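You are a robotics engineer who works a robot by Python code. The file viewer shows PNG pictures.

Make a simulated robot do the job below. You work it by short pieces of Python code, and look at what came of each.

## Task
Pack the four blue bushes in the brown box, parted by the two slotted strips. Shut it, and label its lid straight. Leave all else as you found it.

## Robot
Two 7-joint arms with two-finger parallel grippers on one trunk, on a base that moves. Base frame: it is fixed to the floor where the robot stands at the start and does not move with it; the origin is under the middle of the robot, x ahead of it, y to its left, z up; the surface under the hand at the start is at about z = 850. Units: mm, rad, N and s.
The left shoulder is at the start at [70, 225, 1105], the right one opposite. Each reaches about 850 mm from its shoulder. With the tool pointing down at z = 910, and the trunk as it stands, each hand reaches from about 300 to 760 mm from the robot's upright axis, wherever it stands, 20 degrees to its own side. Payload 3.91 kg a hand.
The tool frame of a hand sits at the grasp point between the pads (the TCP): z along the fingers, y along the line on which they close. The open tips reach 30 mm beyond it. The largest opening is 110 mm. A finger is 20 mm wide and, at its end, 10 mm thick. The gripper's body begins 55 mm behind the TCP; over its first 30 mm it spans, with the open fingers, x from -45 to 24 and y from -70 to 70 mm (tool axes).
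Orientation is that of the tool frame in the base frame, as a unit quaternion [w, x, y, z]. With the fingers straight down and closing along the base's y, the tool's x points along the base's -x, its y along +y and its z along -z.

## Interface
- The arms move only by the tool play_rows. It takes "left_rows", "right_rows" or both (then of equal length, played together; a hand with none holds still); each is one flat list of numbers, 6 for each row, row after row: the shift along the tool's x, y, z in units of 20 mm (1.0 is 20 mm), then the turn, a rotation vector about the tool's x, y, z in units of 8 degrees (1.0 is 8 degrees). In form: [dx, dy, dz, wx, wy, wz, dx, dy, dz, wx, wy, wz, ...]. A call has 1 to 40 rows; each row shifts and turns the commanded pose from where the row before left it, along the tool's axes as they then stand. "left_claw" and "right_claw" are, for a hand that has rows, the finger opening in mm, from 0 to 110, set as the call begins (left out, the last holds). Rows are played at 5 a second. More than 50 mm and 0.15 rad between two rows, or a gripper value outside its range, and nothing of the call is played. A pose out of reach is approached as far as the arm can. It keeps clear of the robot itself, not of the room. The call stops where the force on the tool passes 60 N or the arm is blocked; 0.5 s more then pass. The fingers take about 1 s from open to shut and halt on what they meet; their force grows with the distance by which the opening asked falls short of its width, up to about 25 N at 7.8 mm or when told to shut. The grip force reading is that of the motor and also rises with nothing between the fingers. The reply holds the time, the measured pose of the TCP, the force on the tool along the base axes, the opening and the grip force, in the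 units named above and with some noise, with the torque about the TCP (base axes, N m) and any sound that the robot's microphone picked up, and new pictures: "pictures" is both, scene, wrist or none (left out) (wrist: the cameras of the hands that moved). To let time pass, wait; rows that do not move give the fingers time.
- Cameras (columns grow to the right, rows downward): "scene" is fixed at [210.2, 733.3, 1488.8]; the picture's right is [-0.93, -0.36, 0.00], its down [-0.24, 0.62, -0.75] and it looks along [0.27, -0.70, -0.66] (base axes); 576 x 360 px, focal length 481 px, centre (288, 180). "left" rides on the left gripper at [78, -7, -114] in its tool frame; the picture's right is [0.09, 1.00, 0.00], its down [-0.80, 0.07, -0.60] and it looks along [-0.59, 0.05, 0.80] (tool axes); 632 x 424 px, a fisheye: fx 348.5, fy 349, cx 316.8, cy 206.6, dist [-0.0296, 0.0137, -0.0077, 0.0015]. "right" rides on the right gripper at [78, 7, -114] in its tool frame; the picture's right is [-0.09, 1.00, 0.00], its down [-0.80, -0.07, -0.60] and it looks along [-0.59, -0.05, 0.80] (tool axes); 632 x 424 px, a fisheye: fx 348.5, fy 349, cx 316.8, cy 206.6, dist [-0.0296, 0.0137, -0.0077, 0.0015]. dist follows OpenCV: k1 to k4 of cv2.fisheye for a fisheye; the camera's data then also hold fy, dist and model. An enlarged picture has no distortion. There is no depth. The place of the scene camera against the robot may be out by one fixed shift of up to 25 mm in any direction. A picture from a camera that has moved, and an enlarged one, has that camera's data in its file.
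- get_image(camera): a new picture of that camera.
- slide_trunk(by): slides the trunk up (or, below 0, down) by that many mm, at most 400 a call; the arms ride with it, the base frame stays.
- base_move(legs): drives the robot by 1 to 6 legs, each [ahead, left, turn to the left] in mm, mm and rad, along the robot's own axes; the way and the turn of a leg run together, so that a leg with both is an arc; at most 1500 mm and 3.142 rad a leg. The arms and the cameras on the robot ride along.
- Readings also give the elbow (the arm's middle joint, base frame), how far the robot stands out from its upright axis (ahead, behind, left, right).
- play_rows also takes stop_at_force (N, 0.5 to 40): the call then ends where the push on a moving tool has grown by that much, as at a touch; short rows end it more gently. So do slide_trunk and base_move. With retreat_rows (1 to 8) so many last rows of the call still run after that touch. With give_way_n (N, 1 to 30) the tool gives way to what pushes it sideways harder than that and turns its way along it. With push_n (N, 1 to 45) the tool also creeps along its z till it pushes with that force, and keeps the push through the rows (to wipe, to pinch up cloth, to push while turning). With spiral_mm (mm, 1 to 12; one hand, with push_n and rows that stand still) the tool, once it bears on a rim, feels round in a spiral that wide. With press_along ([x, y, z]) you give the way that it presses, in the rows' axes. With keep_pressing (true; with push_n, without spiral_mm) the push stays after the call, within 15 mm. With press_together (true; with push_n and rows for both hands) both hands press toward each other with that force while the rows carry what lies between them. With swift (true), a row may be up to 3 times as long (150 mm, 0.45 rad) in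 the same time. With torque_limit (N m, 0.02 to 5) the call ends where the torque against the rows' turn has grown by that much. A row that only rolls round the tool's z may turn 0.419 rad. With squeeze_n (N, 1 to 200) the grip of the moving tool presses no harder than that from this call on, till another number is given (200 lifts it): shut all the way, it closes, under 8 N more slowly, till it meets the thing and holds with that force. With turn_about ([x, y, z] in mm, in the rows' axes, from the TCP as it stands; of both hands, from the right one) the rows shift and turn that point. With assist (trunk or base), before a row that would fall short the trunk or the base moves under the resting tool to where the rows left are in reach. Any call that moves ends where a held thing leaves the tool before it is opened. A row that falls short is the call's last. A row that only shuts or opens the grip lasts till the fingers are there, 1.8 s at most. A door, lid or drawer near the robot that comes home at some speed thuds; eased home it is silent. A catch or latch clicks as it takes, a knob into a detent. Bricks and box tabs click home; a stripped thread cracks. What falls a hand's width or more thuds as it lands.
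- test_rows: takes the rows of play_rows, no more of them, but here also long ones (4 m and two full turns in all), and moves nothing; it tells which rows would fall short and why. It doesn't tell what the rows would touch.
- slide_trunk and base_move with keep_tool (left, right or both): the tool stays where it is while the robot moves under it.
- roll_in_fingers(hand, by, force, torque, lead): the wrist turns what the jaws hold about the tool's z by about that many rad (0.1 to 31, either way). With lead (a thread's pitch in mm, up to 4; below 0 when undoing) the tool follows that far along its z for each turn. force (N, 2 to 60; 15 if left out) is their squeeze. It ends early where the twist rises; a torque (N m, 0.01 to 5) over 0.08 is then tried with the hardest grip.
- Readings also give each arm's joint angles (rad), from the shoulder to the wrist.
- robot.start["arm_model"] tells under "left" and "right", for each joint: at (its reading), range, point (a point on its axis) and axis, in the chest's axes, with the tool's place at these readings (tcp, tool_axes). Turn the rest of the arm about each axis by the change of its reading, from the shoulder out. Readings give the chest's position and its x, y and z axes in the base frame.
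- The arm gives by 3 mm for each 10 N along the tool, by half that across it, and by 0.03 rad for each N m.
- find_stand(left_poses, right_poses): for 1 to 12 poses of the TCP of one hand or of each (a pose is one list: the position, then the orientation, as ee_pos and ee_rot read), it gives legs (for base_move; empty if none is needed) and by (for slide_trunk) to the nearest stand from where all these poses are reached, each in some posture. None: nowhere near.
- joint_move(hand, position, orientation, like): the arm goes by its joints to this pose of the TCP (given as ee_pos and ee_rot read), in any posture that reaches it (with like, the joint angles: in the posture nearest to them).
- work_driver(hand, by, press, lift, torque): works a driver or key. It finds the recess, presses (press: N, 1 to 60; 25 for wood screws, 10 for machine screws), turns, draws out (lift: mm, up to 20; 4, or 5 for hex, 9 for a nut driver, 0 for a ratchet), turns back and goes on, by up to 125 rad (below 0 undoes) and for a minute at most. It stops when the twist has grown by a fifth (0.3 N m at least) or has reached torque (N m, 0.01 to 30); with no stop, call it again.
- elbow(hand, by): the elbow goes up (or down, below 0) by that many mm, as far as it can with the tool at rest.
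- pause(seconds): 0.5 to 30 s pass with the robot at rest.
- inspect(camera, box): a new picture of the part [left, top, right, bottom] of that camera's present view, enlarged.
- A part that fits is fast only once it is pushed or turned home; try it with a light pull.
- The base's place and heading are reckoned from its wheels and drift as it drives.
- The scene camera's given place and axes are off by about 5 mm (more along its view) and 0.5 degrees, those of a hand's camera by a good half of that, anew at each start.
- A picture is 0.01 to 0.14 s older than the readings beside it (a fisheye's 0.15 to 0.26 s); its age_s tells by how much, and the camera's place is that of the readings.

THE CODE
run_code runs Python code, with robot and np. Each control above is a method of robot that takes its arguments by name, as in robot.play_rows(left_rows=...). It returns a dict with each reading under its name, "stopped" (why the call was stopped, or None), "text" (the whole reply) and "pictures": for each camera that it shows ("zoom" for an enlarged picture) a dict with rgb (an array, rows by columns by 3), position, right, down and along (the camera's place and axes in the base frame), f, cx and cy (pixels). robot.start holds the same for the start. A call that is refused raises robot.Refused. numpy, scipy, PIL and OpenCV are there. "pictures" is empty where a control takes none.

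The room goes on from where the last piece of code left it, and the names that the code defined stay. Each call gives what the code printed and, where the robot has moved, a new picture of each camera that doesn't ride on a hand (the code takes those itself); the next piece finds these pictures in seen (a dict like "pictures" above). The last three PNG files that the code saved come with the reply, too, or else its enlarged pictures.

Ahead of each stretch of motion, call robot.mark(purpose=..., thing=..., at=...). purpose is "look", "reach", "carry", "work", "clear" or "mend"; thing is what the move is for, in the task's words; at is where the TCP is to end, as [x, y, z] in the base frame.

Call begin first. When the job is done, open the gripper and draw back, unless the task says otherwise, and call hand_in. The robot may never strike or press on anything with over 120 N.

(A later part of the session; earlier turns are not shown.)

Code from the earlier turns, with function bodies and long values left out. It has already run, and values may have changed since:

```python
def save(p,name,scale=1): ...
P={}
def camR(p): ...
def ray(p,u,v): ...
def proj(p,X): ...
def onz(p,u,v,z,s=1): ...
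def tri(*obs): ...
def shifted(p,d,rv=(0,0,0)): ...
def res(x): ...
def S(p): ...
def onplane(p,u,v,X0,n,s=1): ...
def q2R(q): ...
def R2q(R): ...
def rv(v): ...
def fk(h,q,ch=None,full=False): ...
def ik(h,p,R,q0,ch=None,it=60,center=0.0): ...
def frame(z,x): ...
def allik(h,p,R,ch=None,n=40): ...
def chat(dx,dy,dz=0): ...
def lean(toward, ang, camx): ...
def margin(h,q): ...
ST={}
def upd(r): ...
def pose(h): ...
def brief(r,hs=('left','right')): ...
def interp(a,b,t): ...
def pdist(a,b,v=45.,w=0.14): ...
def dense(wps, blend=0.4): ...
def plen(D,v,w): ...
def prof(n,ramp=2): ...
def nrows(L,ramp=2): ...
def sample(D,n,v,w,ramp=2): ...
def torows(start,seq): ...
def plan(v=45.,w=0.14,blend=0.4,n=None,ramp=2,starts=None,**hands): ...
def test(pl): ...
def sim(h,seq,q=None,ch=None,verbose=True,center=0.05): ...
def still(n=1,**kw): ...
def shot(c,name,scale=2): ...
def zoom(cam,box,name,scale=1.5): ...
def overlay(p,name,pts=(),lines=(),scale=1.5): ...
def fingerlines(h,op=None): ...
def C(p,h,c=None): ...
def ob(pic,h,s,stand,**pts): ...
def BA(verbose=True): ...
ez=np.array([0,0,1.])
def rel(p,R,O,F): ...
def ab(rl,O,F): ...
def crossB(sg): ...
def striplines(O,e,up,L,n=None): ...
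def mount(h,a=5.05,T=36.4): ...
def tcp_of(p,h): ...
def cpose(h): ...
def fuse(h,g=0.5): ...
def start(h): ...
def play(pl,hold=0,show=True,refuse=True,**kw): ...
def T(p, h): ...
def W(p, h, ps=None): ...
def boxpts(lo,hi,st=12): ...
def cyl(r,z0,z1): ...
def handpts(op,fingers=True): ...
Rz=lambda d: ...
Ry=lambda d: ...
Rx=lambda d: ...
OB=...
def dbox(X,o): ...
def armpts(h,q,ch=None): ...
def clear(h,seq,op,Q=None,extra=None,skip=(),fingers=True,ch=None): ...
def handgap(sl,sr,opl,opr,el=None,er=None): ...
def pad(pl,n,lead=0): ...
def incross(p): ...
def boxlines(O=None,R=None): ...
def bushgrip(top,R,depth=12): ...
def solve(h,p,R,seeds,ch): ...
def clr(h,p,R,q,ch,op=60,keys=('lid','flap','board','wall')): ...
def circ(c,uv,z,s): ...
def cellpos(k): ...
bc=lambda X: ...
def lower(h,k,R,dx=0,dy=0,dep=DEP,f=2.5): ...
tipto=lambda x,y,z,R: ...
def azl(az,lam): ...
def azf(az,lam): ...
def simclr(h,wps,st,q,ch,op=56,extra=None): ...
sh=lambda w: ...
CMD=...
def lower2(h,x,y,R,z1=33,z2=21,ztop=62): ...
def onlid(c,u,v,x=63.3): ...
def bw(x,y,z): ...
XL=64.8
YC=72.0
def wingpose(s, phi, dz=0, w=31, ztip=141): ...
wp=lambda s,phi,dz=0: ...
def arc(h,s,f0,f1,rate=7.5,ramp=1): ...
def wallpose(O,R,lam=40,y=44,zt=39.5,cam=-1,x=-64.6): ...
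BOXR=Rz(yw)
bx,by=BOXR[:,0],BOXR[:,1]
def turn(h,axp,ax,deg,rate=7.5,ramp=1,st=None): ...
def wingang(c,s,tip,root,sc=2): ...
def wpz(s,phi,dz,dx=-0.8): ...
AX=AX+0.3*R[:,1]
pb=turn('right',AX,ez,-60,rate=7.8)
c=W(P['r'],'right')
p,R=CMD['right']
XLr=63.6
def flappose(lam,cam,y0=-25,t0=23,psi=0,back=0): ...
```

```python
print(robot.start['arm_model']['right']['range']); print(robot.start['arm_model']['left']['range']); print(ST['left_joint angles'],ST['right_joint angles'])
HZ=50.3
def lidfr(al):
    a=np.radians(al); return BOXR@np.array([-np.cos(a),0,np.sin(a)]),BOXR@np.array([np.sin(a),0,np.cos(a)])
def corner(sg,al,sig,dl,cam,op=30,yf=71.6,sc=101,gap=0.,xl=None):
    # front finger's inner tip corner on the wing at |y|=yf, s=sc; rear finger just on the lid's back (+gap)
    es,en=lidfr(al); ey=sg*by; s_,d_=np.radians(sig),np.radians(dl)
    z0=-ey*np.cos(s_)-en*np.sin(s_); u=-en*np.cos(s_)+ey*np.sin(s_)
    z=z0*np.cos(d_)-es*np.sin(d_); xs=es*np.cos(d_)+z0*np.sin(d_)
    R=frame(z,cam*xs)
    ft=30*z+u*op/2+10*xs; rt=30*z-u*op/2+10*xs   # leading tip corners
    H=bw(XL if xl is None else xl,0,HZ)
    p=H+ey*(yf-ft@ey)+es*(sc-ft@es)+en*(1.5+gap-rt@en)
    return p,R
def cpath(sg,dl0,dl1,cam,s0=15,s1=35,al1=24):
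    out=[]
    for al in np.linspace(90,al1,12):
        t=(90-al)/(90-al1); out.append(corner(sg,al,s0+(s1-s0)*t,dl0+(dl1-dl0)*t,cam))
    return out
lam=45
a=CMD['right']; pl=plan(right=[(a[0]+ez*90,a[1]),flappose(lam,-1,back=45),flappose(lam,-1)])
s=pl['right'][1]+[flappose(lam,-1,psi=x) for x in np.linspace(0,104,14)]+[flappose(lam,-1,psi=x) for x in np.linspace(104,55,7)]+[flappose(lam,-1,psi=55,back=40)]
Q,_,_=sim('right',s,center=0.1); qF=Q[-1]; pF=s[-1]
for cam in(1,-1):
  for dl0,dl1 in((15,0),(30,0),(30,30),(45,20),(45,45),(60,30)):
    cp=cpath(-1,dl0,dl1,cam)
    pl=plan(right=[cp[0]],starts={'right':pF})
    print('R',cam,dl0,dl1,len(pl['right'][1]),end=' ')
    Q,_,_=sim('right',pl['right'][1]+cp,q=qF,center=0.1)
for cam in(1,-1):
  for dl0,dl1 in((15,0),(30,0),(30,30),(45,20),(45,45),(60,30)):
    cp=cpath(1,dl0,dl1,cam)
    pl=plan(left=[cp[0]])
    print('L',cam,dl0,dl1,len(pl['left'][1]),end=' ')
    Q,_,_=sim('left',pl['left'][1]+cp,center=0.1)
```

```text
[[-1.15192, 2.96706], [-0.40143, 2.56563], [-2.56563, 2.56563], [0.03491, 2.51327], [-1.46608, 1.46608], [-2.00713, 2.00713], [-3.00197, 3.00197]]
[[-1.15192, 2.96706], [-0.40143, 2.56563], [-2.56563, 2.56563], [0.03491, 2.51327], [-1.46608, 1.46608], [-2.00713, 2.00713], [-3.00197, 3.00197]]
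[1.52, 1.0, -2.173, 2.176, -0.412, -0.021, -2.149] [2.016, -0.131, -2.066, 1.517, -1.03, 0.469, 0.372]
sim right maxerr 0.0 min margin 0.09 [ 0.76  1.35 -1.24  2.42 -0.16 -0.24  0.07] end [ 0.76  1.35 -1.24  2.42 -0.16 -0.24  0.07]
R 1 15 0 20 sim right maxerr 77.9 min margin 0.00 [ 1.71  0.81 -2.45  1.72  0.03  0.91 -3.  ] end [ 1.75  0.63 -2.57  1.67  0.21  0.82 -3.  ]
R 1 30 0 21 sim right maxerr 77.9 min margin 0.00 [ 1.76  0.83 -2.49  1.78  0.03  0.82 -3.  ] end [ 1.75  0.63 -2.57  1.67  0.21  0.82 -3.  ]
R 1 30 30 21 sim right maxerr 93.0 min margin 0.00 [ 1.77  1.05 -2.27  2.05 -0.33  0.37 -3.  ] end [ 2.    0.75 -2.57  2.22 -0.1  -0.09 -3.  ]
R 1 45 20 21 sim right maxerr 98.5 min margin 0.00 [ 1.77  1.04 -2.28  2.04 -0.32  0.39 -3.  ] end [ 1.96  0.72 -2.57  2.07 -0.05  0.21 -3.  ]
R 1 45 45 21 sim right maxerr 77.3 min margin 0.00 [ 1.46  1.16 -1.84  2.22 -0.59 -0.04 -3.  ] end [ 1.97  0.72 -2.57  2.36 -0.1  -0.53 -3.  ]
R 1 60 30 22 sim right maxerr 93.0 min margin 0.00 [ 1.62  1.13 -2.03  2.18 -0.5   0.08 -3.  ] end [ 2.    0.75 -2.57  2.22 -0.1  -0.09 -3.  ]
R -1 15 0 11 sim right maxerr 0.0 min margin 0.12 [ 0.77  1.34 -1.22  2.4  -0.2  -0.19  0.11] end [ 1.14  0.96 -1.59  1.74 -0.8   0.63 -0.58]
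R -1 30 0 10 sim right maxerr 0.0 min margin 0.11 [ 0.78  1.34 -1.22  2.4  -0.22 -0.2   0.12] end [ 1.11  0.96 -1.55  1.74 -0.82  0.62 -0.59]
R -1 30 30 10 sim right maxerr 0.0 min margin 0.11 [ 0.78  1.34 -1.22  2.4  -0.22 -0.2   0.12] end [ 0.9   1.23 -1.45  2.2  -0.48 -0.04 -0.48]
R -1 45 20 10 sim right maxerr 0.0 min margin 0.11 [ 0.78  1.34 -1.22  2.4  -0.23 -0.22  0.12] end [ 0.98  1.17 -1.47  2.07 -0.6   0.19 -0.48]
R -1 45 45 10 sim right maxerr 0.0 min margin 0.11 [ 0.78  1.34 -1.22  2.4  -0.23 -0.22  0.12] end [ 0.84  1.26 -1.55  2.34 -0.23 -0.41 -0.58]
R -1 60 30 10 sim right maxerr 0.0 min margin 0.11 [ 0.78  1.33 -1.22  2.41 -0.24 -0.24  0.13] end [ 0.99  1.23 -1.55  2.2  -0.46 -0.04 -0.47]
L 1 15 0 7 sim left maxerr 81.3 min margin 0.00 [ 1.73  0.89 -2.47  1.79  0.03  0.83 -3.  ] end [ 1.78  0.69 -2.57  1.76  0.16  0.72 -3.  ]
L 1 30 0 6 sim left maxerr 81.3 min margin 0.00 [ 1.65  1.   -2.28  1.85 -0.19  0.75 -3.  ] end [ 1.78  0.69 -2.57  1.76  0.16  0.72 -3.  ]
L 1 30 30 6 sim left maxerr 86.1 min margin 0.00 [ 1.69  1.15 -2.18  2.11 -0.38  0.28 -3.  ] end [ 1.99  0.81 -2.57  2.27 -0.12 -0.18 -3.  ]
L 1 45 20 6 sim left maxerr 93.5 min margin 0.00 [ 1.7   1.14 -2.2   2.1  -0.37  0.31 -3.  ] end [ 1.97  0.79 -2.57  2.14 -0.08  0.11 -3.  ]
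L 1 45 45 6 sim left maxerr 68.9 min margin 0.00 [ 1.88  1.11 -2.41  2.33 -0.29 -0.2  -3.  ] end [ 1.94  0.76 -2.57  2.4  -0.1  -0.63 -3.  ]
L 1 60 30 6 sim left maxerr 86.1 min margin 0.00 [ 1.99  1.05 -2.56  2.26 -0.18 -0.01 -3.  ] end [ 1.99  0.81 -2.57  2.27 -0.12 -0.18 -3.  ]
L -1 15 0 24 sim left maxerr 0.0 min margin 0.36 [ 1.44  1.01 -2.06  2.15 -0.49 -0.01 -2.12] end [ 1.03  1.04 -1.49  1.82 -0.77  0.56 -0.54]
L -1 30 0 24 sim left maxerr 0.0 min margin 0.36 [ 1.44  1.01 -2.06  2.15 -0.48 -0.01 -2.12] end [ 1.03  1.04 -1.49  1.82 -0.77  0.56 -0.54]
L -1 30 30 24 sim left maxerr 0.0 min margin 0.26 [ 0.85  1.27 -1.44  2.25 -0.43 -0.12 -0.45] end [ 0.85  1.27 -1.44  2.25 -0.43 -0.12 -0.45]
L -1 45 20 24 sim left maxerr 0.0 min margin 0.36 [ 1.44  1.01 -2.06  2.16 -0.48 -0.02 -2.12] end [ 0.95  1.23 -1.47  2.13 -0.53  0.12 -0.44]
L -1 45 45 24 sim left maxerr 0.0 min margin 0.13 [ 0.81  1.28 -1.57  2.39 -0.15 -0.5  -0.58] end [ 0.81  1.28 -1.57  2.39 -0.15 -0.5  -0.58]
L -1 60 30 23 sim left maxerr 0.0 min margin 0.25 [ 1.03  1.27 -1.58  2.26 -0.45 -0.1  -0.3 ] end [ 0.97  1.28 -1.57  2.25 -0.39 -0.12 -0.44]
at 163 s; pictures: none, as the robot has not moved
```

```python
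def obj(o): return o
print({k:OB[k] for k in('lid','flap','board')})
lam=42
a=CMD['right']; f0=flappose(lam,-1)
def tipat(x,y,z,R): return (bw(x,y,z)-30*R[:,2],R)
Rm=lambda t: interp(a,f0,t)[1]
wps=[tipat(34.4,82,180,Rm(0.0)),tipat(40,62,236,Rm(0.3)),tipat(XLr,-25,246,Rm(0.92)),tipat(XLr,-25,228,Rm(1)),f0]
pl=plan(right=wps,v=45,w=0.14,blend=0.4)
s=pl['right'][1]
for p,R in s: print(np.round(bc(p+30*R[:,2]),1),np.round(R[:,2],2),np.round(R[:,1],2))
fold=[flappose(lam,-1,psi=x) for x in np.linspace(0,104,15)[1:]]
Q,_,_=sim('right',s+fold,center=0.1)
clear('right',s,24,Q[:len(s)]); clear('right',fold,3,Q[len(s):],skip=('flap',))
handgap([CMD['left']]*len(s+fold),s+fold,3,24)
test({'right':(a,s+fold)})
```

```text
{'lid': (array([450.  , -85.97, 852.  ]), array([[ 1.  , -0.04,  0.  ],
       [ 0.04,  1.  ,  0.  ],
       [ 0.  ,  0.  ,  1.  ]]), [62, -114, 50], [68, 114, 172]), 'flap': (array([450.  , -85.97, 852.  ]), array([[ 1.  , -0.04,  0.  ],
       [ 0.04,  1.  ,  0.  ],
       [ 0.  ,  0.  ,  1.  ]]), [62, -73, 170], [68, 73, 221]), 'board': (array([549., 102., 852.]), array([[ 0.87, -0.04,  0.49],
       [ 0.03,  1.  ,  0.02],
       [-0.49,  0.  ,  0.87]]), [-1, 0, 0], [6, 436, 306])}
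[ 34.4  81.9 155. ] [-0.  0. -1.] [-0.27 -0.96 -0.  ]
[ 34.7  80.6 183.1] [-0.01  0.01 -1.  ] [-0.3  -0.96 -0.01]
[ 36.3  74.2 201.3] [-0.05  0.07 -1.  ] [-0.4  -0.91 -0.05]
[ 38.1  67.8 218.5] [-0.08  0.14 -0.99] [-0.5  -0.86 -0.08]
[ 40.3  59.5 231. ] [-0.11  0.21 -0.97] [-0.6  -0.79 -0.1 ]
[ 43.   48.5 237. ] [-0.13  0.28 -0.95] [-0.69 -0.71 -0.11]
[ 46.1  35.5 238.6] [-0.13  0.34 -0.93] [-0.77 -0.62 -0.12]
[ 49.5  22.5 240. ] [-0.13  0.41 -0.9 ] [-0.84 -0.53 -0.12]
[ 53.1   9.3 241.6] [-0.12  0.48 -0.87] [-0.9  -0.42 -0.1 ]
[ 57.   -3.9 243.3] [-0.11  0.54 -0.84] [-0.95 -0.31 -0.08]
[ 61.2 -17.4 245. ] [-0.08  0.6  -0.8 ] [-0.98 -0.2  -0.05]
[ 63.6 -25.  236.8] [-0.04  0.65 -0.76] [-1.   -0.09 -0.02]
[ 63.6 -25.  213.4] [-0.03  0.67 -0.74] [-1.   -0.04  0.  ]
[ 63.6 -25.  199. ] [-0.03  0.67 -0.74] [-1.   -0.04 -0.  ]
sim right maxerr 0.0 min margin 0.17 [ 1.04  1.18 -1.63  2.34  0.05 -0.39 -0.05] end [ 0.53  0.95 -1.6   2.01  0.8   0.18 -1.01]
clear right {'lid': (11.0, 0), 'flap': (7.0, 3)}
clear right {'lid': (11.0, 13), 'box': (33.0, 13), 'table': (74.0, 13)}
hand gap [ 26  41  56  56  59  64  70  78  87  96 107 110 105 104 101  99  98  97
  96  97  98  99 101 101 100  98  97  97]
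TEST n= 28 every row is in reach
at 163 s; pictures: scene
```

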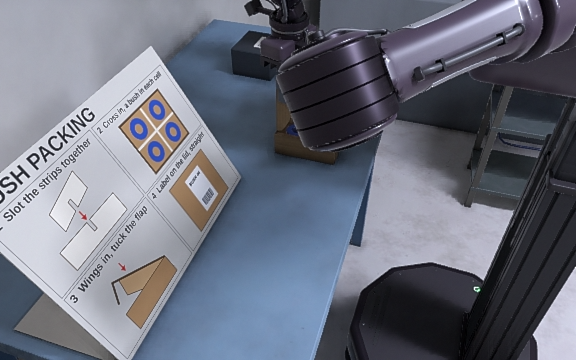

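```python
wps=[tipat(33,82,180,Rm(0.0)),tipat(35,62,238,Rm(0.3)),tipat(XLr,-25,247,Rm(0.94)),tipat(XLr,-25,228,Rm(1)),f0]
pl=plan(right=wps,v=42,w=0.135,blend=0.4)
clear('right',pl['right'][1],24); handgap([CMD['left']]*len(pl['right'][1]),pl['right'][1],3,24)
robot.mark(purpose='reach',thing='tuck flap of the box lid',at=[float(x) for x in f0[0]])
r=play(pl,hold=2)
shot('right','r',2); shot('left','l',1.5)
```

```text
clear right {'lid': (12.0, 0), 'flap': (8.0, 14)}
hand gap [ 25  38  52  52  54  58  64  71  79  88  97 107 110 105 104]
t 166.3 stopped None
  right [ 515.5 -128.7 1073.1] z [-0.03  0.67 -0.74] x [ 0.03 -0.74 -0.67] F [0.3, -0.4, -0.5] T [0.0, 0.0, 0.01] open 23.9 0.2 
     q [ 1.7   0.84 -1.73  1.88 -0.82  0.43  1.15] elb [326.3, -526.7, 1298.0]
  >> right joints allow a turn about the tool's z of: [1.92, -4.363]
  err right [ 0.1  -0.32 -0.19] [0.07 0.01 0.12] [0.02 0.11 0.28]
at 166 s; pictures: scene, r.png, l.png
```

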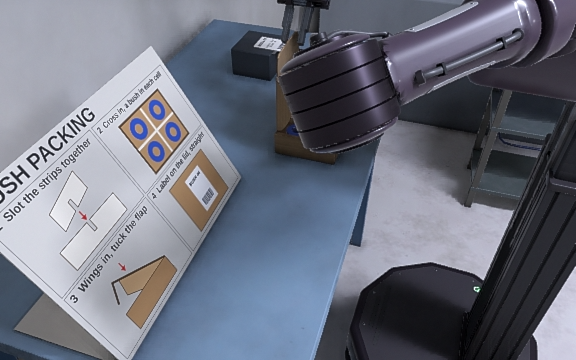

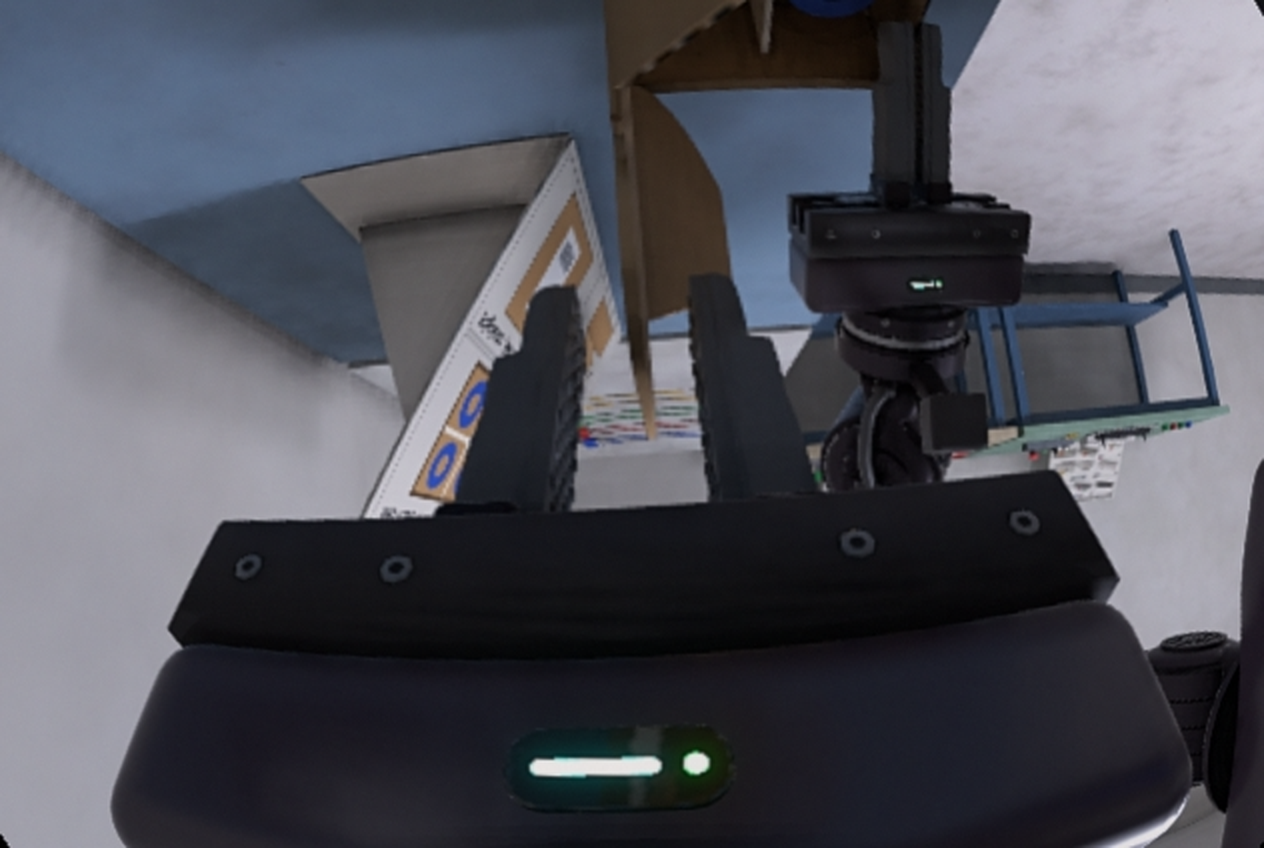

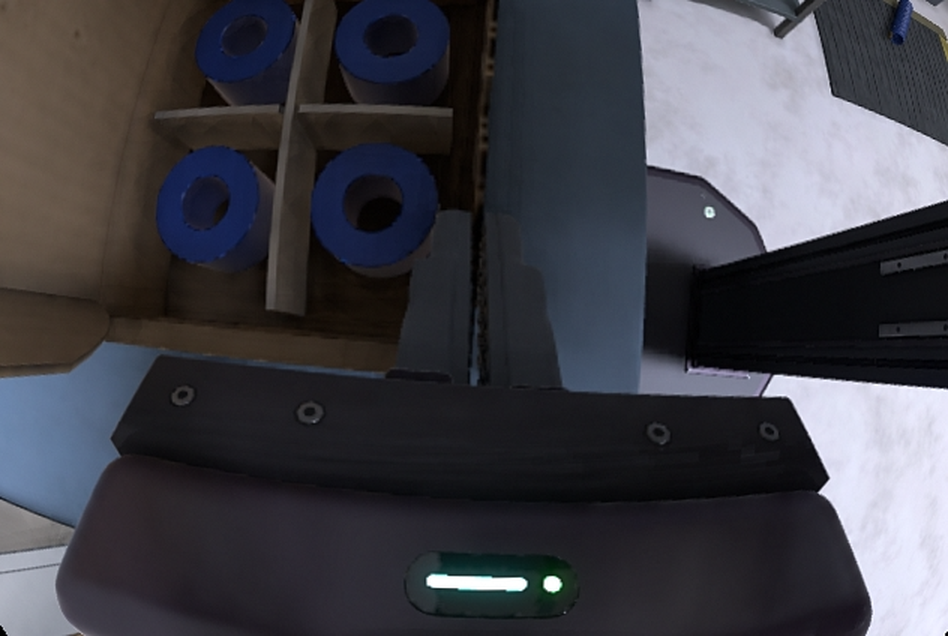

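```python
c=W(P['r'],'right')
def wingpts(sg,phi,al=90,xl=XLr):
    es,en=lidfr(al); H=bw(xl,sg*YC,HZ); d=sg*by*np.cos(np.radians(phi))-en*np.sin(np.radians(phi))
    return lambda s,w: H+es*s+d*w
wl=wingpts(1,66.8); wr=wingpts(-1,58.8)
L=[[wl(119.2,0),wl(104.2,40),wl(53.7,40)],[wr(119.2,0),wr(104.2,40),wr(53.7,40)],[bw(XLr-3,-72,176),bw(XLr+3,-72,176)],[bw(XLr-3,-67.5,176),bw(XLr+3,-67.5,176)],[bw(XLr-3,47,219),bw(XLr+3,47,219)]]
overlay(c,'o',lines=L,scale=2)
z=zoom('right',[280,10,400,130],'z',1.5)
```

```text
at 166 s; pictures: o.png, z.png
```

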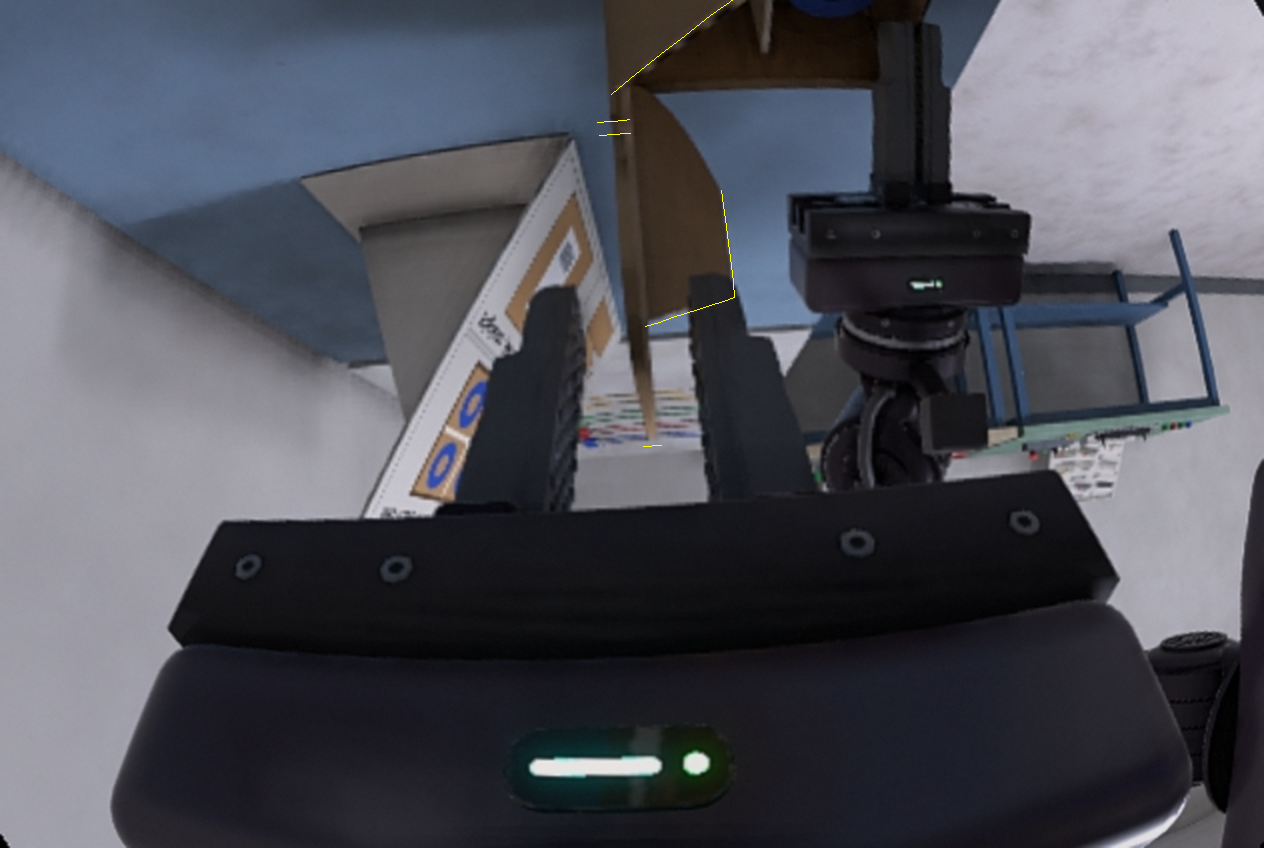

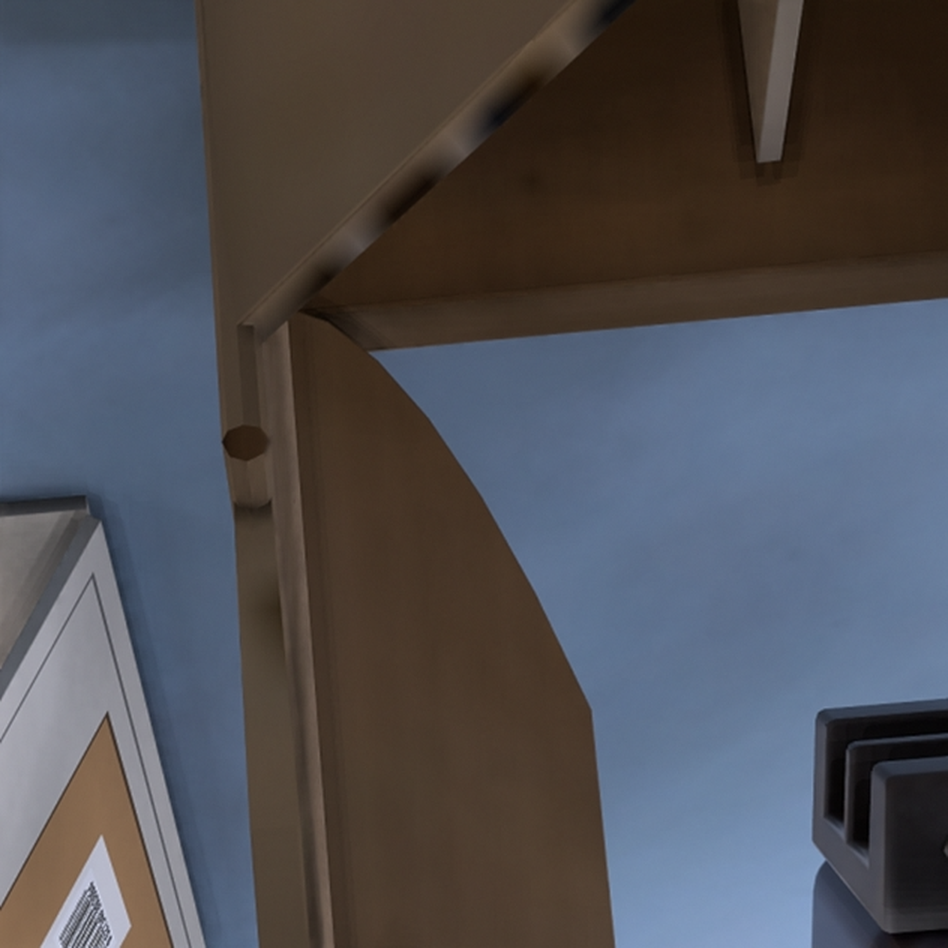

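```python
cz=W(P['z'],'right')
for yy in(-71,-72,-73): print(bc(onplane(cz,245,442,bw(0,yy,0),by,1.5)))
print('wing root',bc(onplane(cz,248,328,bw(0,-72,0),by,1.5)))
ph=np.radians(66.8); d=by*np.cos(ph)-bx*np.sin(ph); n=np.cross(d,ez); H=bw(XLr,72,HZ)
for uv in[(303,313),(328,320),(378,360),(432,420),(485,500),(538,600),(591,708),(612,947)]:
    X=onplane(cz,*uv,H,n,1.5)-H; print(round(X@ez,1),round(X@d,1))
print('left wall inner top',bc(onz(cz,600,283,852+50.3,1.5)),'outer',bc(onz(cz,600,329,852+50.3,1.5)))
print('strip end',bc(onz(cz,770,162,852+41.2,1.5)))
```

```text
[ 62.88 -71.   174.49]
[ 62.84 -72.   175.21]
[ 62.79 -73.   175.93]
wing root [ 62.28 -72.   168.14]
2.5 2.8
2.9 6.2
7.4 12.9
15.0 20.1
25.6 26.9
39.1 33.4
53.8 39.8
87.5 39.6
left wall inner top [22.04 76.01 50.3 ] outer [21.41 84.88 50.3 ]
strip end [ 0.12 68.37 41.2 ]
at 166 s; pictures: none, as the robot has not moved
```

```python
p,R=CMD['right']; AF=bw(bc(p)[0],0,175.4); print(bc(p),bc(p+30*R[:,2]))
pf=turn('right',AF,-by,102,rate=7.8)
t=test(pf)
robot.mark(purpose='work',thing='tuck flap of the box lid',at=[float(x) for x in pf['right'][1][-1][0]])
still(1,right_claw=1.5)
r=play(pf,hold=2,refuse=False)
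print(ST['left_ft_force'],ST['left_ft_torque'])
shot('right','r',2); shot('left','l',1.5)
```

```text
[ 63.62 -45.12 221.28] [ 63.58 -25.03 199.  ]
TEST n= 15 every row is in reach
t 167.6 stopped None
  right [ 515.6 -128.9 1073.6] z [-0.03  0.67 -0.74] x [ 0.03 -0.74 -0.67] F [-0.4, -1.5, 1.6] T [-0.02, 0.02, 0.02] open 2.3 25.2 
     q [ 1.69  0.84 -1.73  1.88 -0.82  0.42  1.16] elb [325.4, -527.4, 1299.9]
  >> right joints allow a turn about the tool's z of: [1.92, -4.363]
t 171.1 stopped None
  right [ 469.7 -131.1 1015.8] z [0.7  0.7  0.15] x [ 0.69 -0.71  0.14] F [-0.8, -2.1, 0.0] T [-0.1, 0.18, 0.15] open 2.3 25.4 
     q [ 0.95  0.91 -2.1   2.04  1.04  0.04 -0.9 ] elb [268.3, -542.1, 1151.0]
  >> right joints allow a turn about the tool's z of: [4.014, -2.094]
  err right [-0.89 -0.82 -2.06] [ 0.09 -0.38 -0.32] [-0.17  0.23  0.3 ]
[1.0, 2.7, 1.6] [-0.03, -0.03, 0.16]
at 171 s; pictures: scene, r.png, l.png
```

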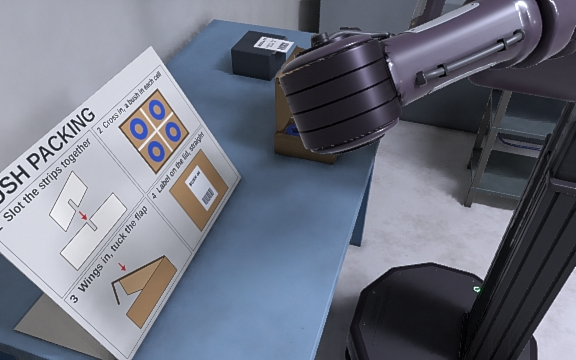

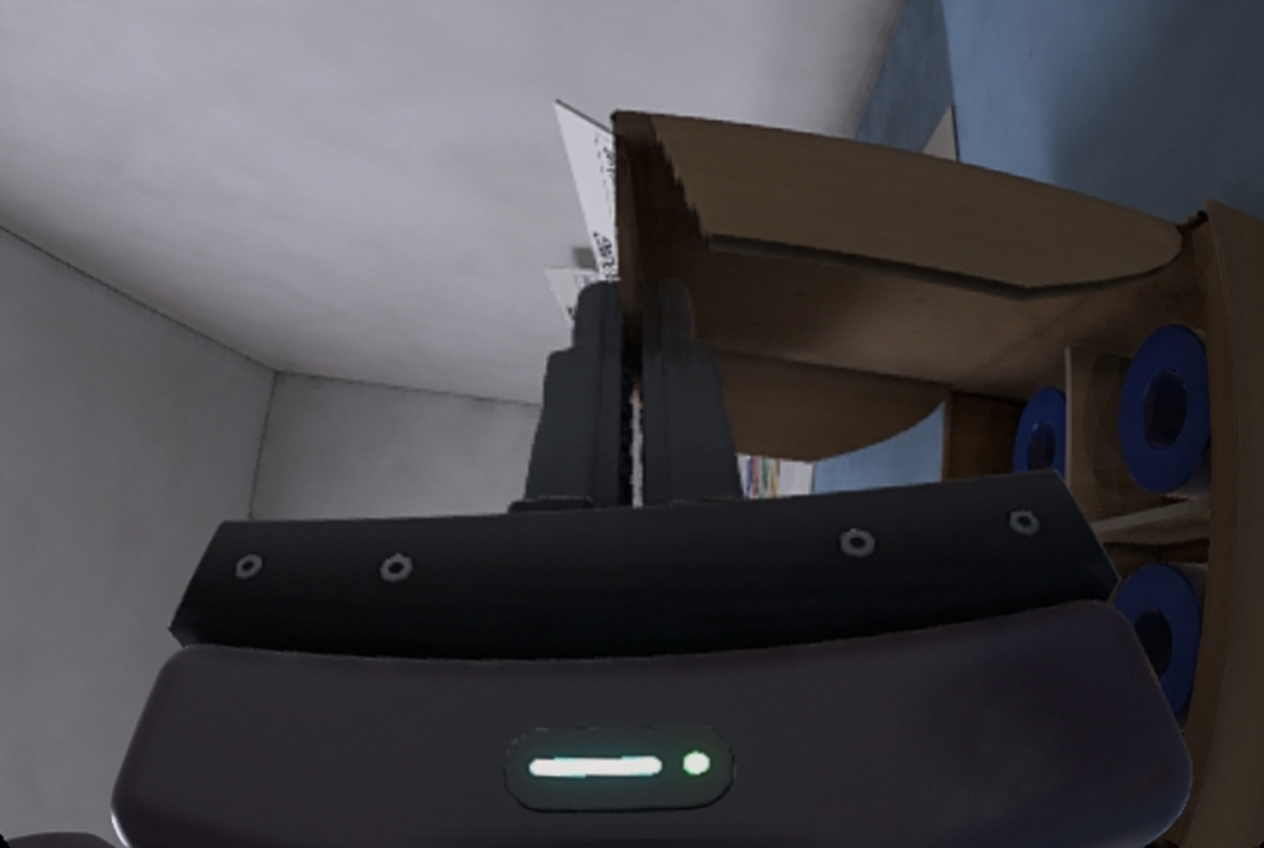

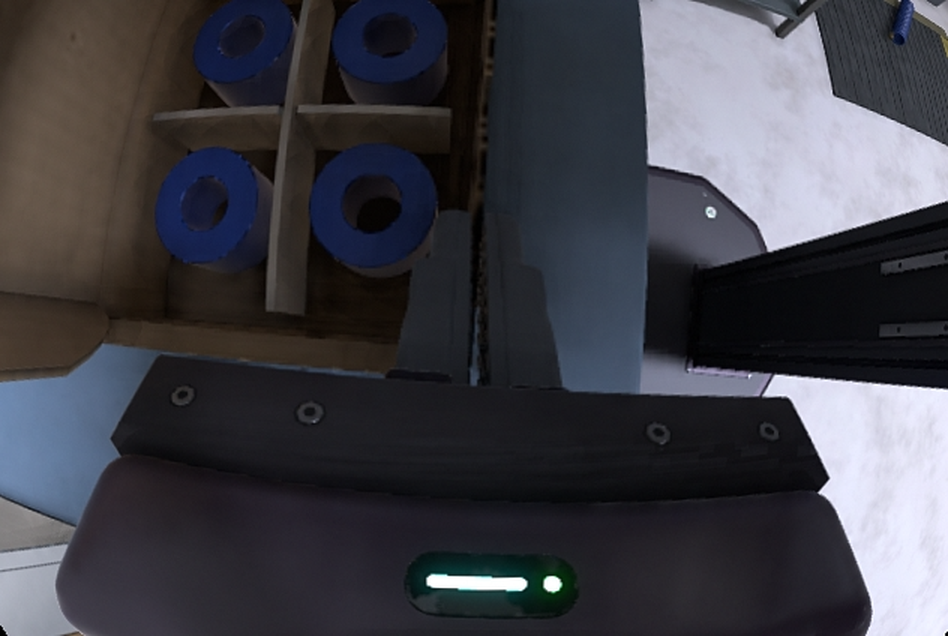

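```python
XC=63.8
def parts(al=90,fl=66.8,fr=58.8,psi=52,xl=XC,O=None,Rb=None):
    es,en=lidfr(al); H=bw(xl,0,HZ); out={}
    out['lid']=(H,np.array([es,np.cross(en,es),en]).T,[0,-73.5,-1.5],[125.7,73.5,1.5])
    a=np.radians(psi); t=es*np.cos(a)-en*np.sin(a); n=en*np.cos(a)+es*np.sin(a)
    out['flap']=(H+125.7*es,np.array([t,np.cross(n,t),n]).T,[0,-67.5,-1.5],[43,67.5,1.5])
    for sg,f,k in((1,fl,'wl'),(-1,fr,'wr')):
        f=np.radians(f); d=sg*by*np.cos(f)-en*np.sin(f)
        out[k]=(H+sg*72*by,np.array([es,d,np.cross(es,d)]).T,[20,0,-1.5],[112,40,1.5])
    return out
def corner(sg,al,sig,dl,op=35,yf=71.3,sc=100,dep=25,cam=-1,off=(0,0,0)):
    es,en=lidfr(al); ey=sg*by; s_,d_=np.radians(sig),np.radians(dl)
    z0=-ey*np.cos(s_)-en*np.sin(s_); u=-en*np.cos(s_)+ey*np.sin(s_)
    z=z0*np.cos(d_)-es*np.sin(d_); xs=es*np.cos(d_)+z0*np.sin(d_)
    R=frame(z,cam*xs); ft=30*z+u*op/2+10*xs
    return bw(XC,0,HZ)+ey*(yf-ft@ey)+es*(sc-ft@es)+en*(-dep-ft@en)+BOXR@np.array(off,float),R
OB.update(parts())
pb=turn('right',AF,-by,-49,rate=7.8); rb=pb['right'][1][-1]
r1=(rb[0]-38*rb[1][:,2],rb[1])
l0=CMD['left']; l1=(l0[0]-32*l0[1][:,2]+ez*8,l0[1])
cR=corner(-1,90,15,30,yf=101,dep=17); cL=corner(1,90,15,30,yf=98,dep=18)
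# right
mR=interp(r1,cR,0.5)[1]
wR=[tipat(22,-100,205,mR),corner(-1,90,15,30,yf=125,dep=17,sc=112),cR]
# left: roll the camera round by the far side
def lroll(t):
    z=(1-t)*l0[1][:,2]+t*cL[1][:,2]; z/=np.linalg.norm(z)
    R0=frame(z,l0[1][:,0]); R1=frame(z,cL[1][:,0]); a=np.arctan2(R0[:,1]@R1[:,0],R0[:,0]@R1[:,0])
    sgn=np.sign(R0[0,1])
    if np.sign(a)!=sgn: a+=2*np.pi*sgn
    return rv(z*a*t)@R0
wL=[tipat(-50,105,105,lroll(.25)),tipat(-15,135,140,lroll(.55)),tipat(35,135,160,lroll(.85)),corner(1,90,15,30,yf=112,dep=18,sc=105),cL]
pl=plan(left=[l1]+wL,right=[r1]+wR,starts={'left':l0,'right':rb},v=45,w=0.145)
Qb,_,_=sim('right',pb['right'][1],center=0.1)
QR,_,_=sim('right',pl['right'][1],q=Qb[-1],center=0.1); QL,_,_=sim('left',pl['left'][1],center=0.1)
clear('right',pl['right'][1][3:],35,QR[3:]); clear('left',pl['left'][1][3:],35,QL[3:]); handgap(pl['left'][1],pl['right'][1],35,35)
for al in np.linspace(90,24,7):
    t=(90-al)/66; OB.update(parts(al,95,95))
    for sg,h in((1,'left'),(-1,'right')):
        c_=corner(sg,al,15+20*t,30-10*t); print(round(al),end=' '); clear(h,[c_],35)
OB.update(parts())
```

```text
sim right maxerr 0.0 min margin 0.16 [ 1.03  1.18 -1.52  2.35 -0.1  -0.4   0.07] end [ 1.05  1.17 -1.47  2.35 -0.21 -0.39  0.18]
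sim right maxerr 0.0 min margin 0.08 [ 1.01  1.31 -1.4   2.44 -0.25 -0.33  0.22] end [ 1.33  0.87 -1.54  1.46 -1.03  0.86  0.42]
sim left maxerr 0.0 min margin 0.27 [ 1.48  1.16 -1.97  2.25 -0.61  0.05 -2.11] end [ 1.23  0.97 -1.43  1.57 -1.    0.78  0.49]
clear right {'lid': (24.0, 20), 'flap': (13.0, 1), 'disp': (60.0, 20), 'label': (42.0, 20), 'wr': (12.0, 20)}
clear left {'lid': (21.0, 20), 'flap': (37.0, 20), 'box': (25.0, 0), 'table': (74.0, 0), 'board': (35.0, 20), 'wl': (14.0, 20)}
hand gap [108 126 136 153 168 173 177 181 186 192 199 206 213 219 222 224 225 226
 227 226 223 209 194 176]
90 clear left {'lid': (7.0, 0), 'flap': (23.0, 0), 'board': (41.0, 0), 'wl': (-0.0, 0)}
90 clear right {'lid': (7.0, 0), 'flap': (23.0, 0), 'disp': (67.0, 0), 'label': (44.0, 0), 'wr': (-0.0, 0)}
79 clear left {'lid': (7.0, 0), 'flap': (23.0, 0), 'box': (74.0, 0), 'board': (49.0, 0), 'wl': (-0.0, 0)}
79 clear right {'lid': (7.0, 0), 'flap': (23.0, 0), 'box': (74.0, 0), 'disp': (75.0, 0), 'label': (53.0, 0), 'wr': (-0.0, 0)}
68 clear left {'lid': (6.0, 0), 'flap': (23.0, 0), 'box': (64.0, 0), 'board': (58.0, 0), 'wl': (-0.0, 0)}
68 clear right {'lid': (6.0, 0), 'flap': (23.0, 0), 'box': (64.0, 0), 'label': (63.0, 0), 'wr': (-0.0, 0)}
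57 clear left {'lid': (5.0, 0), 'flap': (23.0, 0), 'box': (51.0, 0), 'board': (68.0, 0), 'wl': (-0.0, 0)}
57 clear right {'lid': (5.0, 0), 'flap': (23.0, 0), 'box': (51.0, 0), 'label': (74.0, 0), 'wr': (-0.0, 0)}
46 clear left {'lid': (4.0, 0), 'flap': (23.0, 0), 'box': (37.0, 0), 'wl': (-0.0, 0)}
46 clear right {'lid': (4.0, 0), 'flap': (23.0, 0), 'box': (37.0, 0), 'wr': (-0.0, 0)}
35 clear left {'lid': (3.0, 0), 'flap': (23.0, 0), 'box': (22.0, 0), 'table': (73.0, 0), 'wl': (-0.0, 0)}
35 clear right {'lid': (3.0, 0), 'flap': (23.0, 0), 'box': (22.0, 0), 'table': (73.0, 0), 'wr': (-0.0, 0)}
24 clear left {'lid': (2.0, 0), 'flap': (23.0, 0), 'box': (6.0, 0), 'table': (57.0, 0), 'wl': (-0.0, 0)}
24 clear right {'lid': (2.0, 0), 'flap': (23.0, 0), 'box': (6.0, 0), 'rack': (77.0, 0), 'table': (57.0, 0), 'wr': (-0.0, 0)}
at 171 s; pictures: none, as the robot has not moved
```

```python
p1=plan(left=[l1],right=[r1],starts={'left':l0,'right':rb},v=22,w=0.145,ramp=1)
p2=plan(left=wL,right=wR,starts={'left':l1,'right':r1},v=45,w=0.148)
nb=len(pb['right'][1])
full={'left':(l0,[l0]*nb+p1['left'][1]+p2['left'][1]),'right':(CMD['right'],pb['right'][1]+p1['right'][1]+p2['right'][1])}
test(full); print(len(p1['left'][1]),len(p2['left'][1]))
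QR,_,_=sim('right',full['right'][1],center=0.1); QL,_,_=sim('left',full['left'][1],center=0.1)
k=nb+len(p1['left'][1])
clear('right',p2['right'][1],35,QR[k:]); clear('left',p2['left'][1],35,QL[k:]); handgap(p2['left'][1],p2['right'][1],35,35)
clear('right',p1['right'][1],35); clear('left',p1['left'][1],10)
print([np.round(R[:,0],2) for p,R in p2['left'][1][::4]])
```

```text
TEST n= 34 every row is in reach
3 23
sim right maxerr 0.0 min margin 0.06 [ 1.01  1.33 -1.4   2.45 -0.24 -0.33  0.2 ] end [ 1.33  0.87 -1.54  1.46 -1.03  0.86  0.42]
sim left maxerr 0.0 min margin 0.27 [ 1.16  1.18 -1.61  2.24 -0.74  0.01 -2.2 ] end [ 1.2   0.97 -1.39  1.57 -1.02  0.77  0.48]
clear right {'lid': (24.0, 22), 'flap': (13.0, 2), 'disp': (60.0, 22), 'label': (42.0, 22), 'wr': (12.0, 22)}
clear left {'lid': (21.0, 22), 'flap': (37.0, 22), 'box': (16.0, 0), 'table': (67.0, 0), 'board': (35.0, 22), 'wl': (14.0, 22)}
hand gap [132 140 154 170 177 180 184 189 195 201 208 214 220 223 225 226 227 228
 227 223 209 194 176]
clear right {'lid': (28.0, 0), 'flap': (15.0, 2), 'wr': (42.0, 1)}
clear left {'lid': (69.0, 0), 'flap': (61.0, 2), 'box': (-10.0, 0), 'table': (41.0, 0), 'wl': (31.0, 0)}
[array([ 0.08, -0.76,  0.64]), array([ 0.57, -0.61,  0.56]), array([ 0.92, -0.31,  0.23]), array([ 0.98,  0.03, -0.21]), array([ 0.71,  0.31, -0.63]), array([ 0.21,  0.47, -0.85])]
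at 171 s; pictures: scene
```

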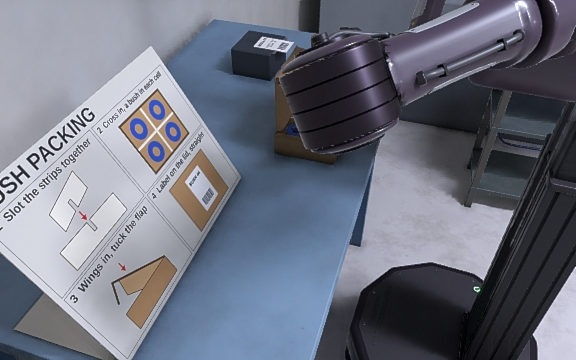

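```python
robot.mark(purpose='clear',thing='tuck flap and front wall of the box',at=[float(x) for x in r1[0]])
r=play(pb,refuse=False)
r=play(pad(p1,5,lead=2) if False else {h:(s,[s]*3+q) for h,(s,q) in p1.items()},refuse=False,left_claw=10,right_claw=35)
robot.mark(purpose='reach',thing='both wings of the box lid',at=[float(x) for x in cR[0]])
r=play(p2,hold=2,left_claw=35)
shot('right','r',2); shot('left','l',2)
```

```text
t 173.1 stopped None
  right [ 478.8 -130.3 1054.6] z [ 0.56  0.69 -0.45] x [ 0.56 -0.72 -0.4 ] F [0.7, -2.0, 0.7] T [-0.17, 0.02, 0.03] open 2.3 25.4 
     q [ 1.48  1.15 -1.94  2.36 -0.07 -0.39  0.26] elb [252.7, -581.8, 1257.0]
  >> right joints allow a turn about the tool's z of: [2.793, -3.316]
  err right [-0.02 -0.36 -0.41] [ 1.47 -0.6   0.39] [-0.05  0.28  0.03]
t 175.9 stopped None
  left [382.3  -4.7 946.6] z [ 0.02 -0.64 -0.77] x [ 0.03 -0.77  0.64] F [-0.2, -0.2, -0.6] T [0.0, 0.0, 0.02] open 9.0 0.1 
     q [ 1.64  1.12 -2.16  2.26 -0.52  0.05 -2.13] elb [260.5, 396.5, 1272.8]
  right [ 458.2 -155.9 1070.6] z [ 0.57  0.69 -0.45] x [ 0.57 -0.72 -0.4 ] F [1.3, 0.3, -0.1] T [0.01, 0.0, 0.02] open 35.1 0.0 
     q [ 1.5   1.32 -1.94  2.46 -0.11 -0.34  0.23] elb [203.9, -600.6, 1263.3]
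  >> left joints allow a turn about the tool's z of: [0.873, -5.236] | right joints allow a turn about the tool's z of: [2.793, -3.316]
  err left [-0.03  0.11 -0.53] [ 1.04  0.78 -0.65] [ 0.13  0.02 -0.11]
  err right [ 0.82  0.39 -1.45] [0.62 1.05 0.07] [ 0.   -0.2  -0.03]
t 181.2 stopped None
  left [ 515.    39.5 1008.3] z [-0.19 -0.84 -0.5 ] x [ 0.11  0.49 -0.87] F [0.3, -0.3, -0.9] T [-0.03, 0.01, -0.04] open 35.2 0.0 
     q [ 1.45  1.01 -1.76  1.64 -0.74  0.85  0.63] elb [287.9, 373.6, 1251.0]
  right [ 527.1 -209.1 1007.6] z [-0.26  0.83 -0.5 ] x [ 0.15 -0.47 -0.87] F [-0.5, -0.7, 0.2] T [-0.02, 0.0, 0.0] open 35.1 0.0 
     q [ 1.52  0.89 -1.86  1.54 -0.72  0.94  0.61] elb [319.6, -538.7, 1261.0]
  >> left joints allow a turn about the tool's z of: [4.014, -2.618] | right joints allow a turn about the tool's z of: [2.793, -4.014]
  err left [-0.57 -0.74 -0.34] [-1.88 -1.08 -0.33] [-0.03 -0.06  0.02]
  err right [ 0.23  0.2  -1.04] [-0.73 -0.22  1.57] [ 0.24  0.02 -0.1 ]
at 181 s; pictures: scene, r.png, l.png
```

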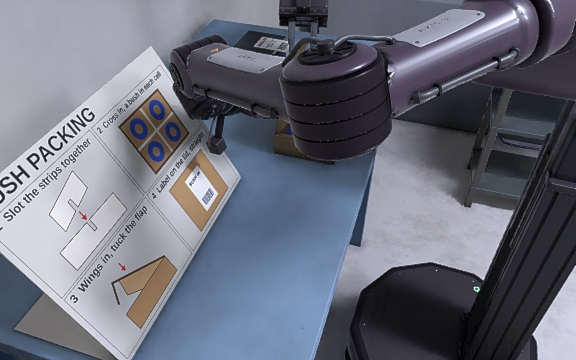

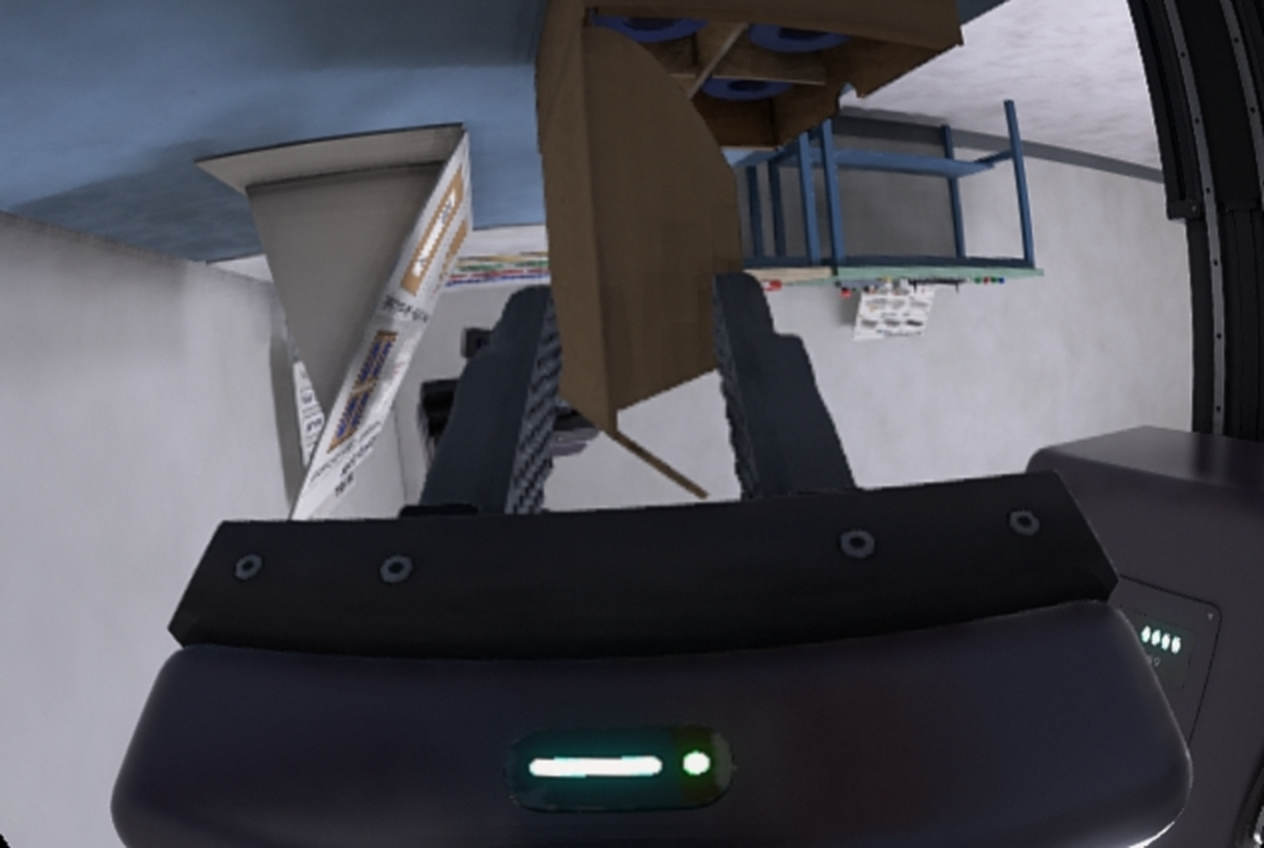

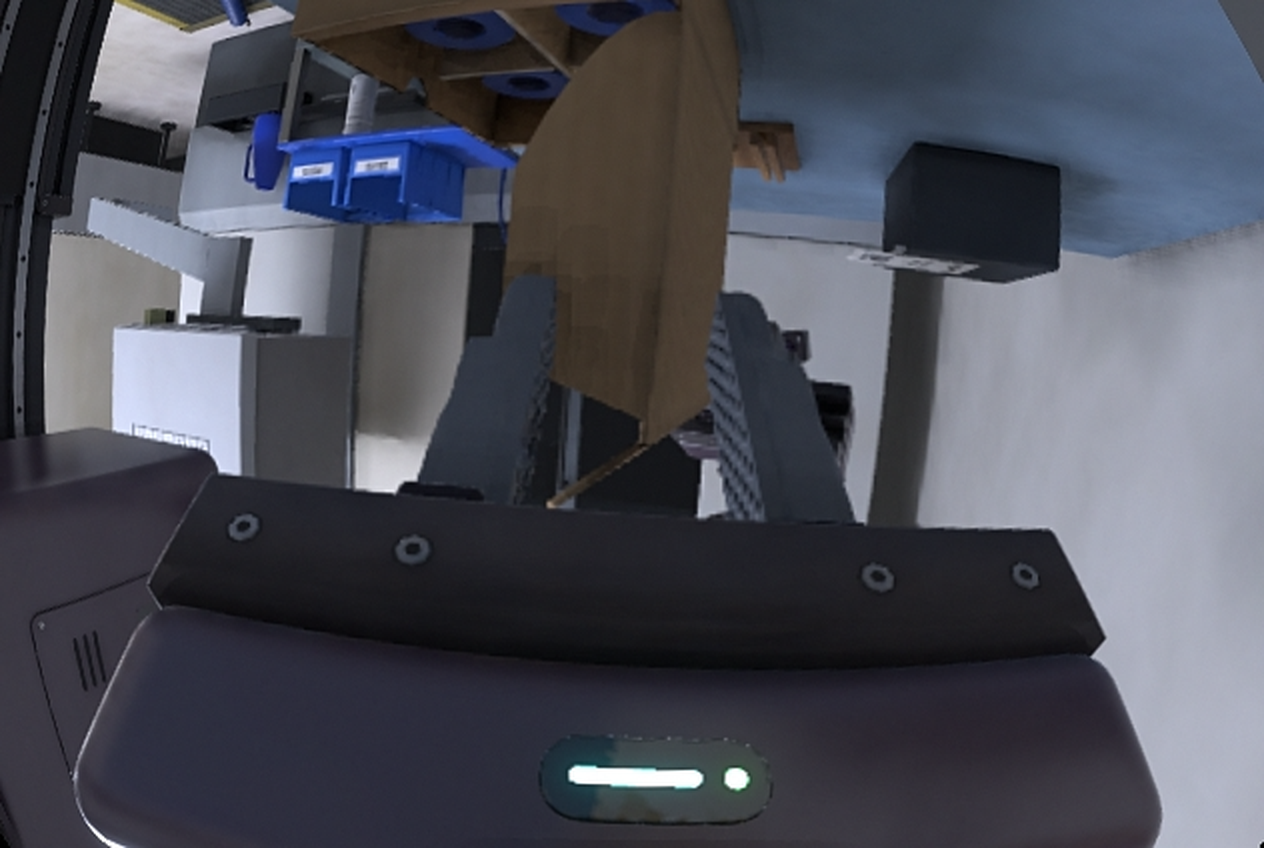

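```python
WC=[(2.9,0),(2.9,6.2),(7.4,12.9),(15,20.1),(25.6,26.9),(39.1,33.4),(53.7,40),(104.2,40),(119.2,0)]
def model(al=90,fl=66.8,fr=58.8,psi=51,xl=XC,dy=0):
    es,en=lidfr(al); H=bw(xl,dy,HZ); L=[]
    for sg,f in((1,fl),(-1,fr)):
        f=np.radians(f); d=sg*by*np.cos(f)-en*np.sin(f)
        L.append([H+sg*72*by+es*s+d*w for s,w in WC])
        L.append([H+sg*72*by,H+sg*72*by+125.3*es])
    a=np.radians(psi); t=es*np.cos(a)-en*np.sin(a); Fc=H+125.3*es
    L.append([Fc+y*by+tt*t for y,tt in[(67.5,0),(67.5,23),(62,37),(47.5,43),(-47.5,43),(-62,37),(-67.5,23),(-67.5,0),(67.5,0)]])
    x0=xl-64.8
    L.append([bw(x0+x,y+dy,50.3) for x,y in[(66,85),(-66,85),(-66,-85),(66,-85),(66,85)]])
    L.append([bw(x0+x,y+dy,50.3) for x,y in[(63,76.3),(-63,76.3),(-63,-76.3),(63,-76.3)]])
    return L
overlay(W(P['r'],'right'),'or',lines=model(),scale=2); overlay(W(P['l'],'left'),'ol',lines=model(),scale=2)
```

```text
at 181 s; pictures: or.png, ol.png
```

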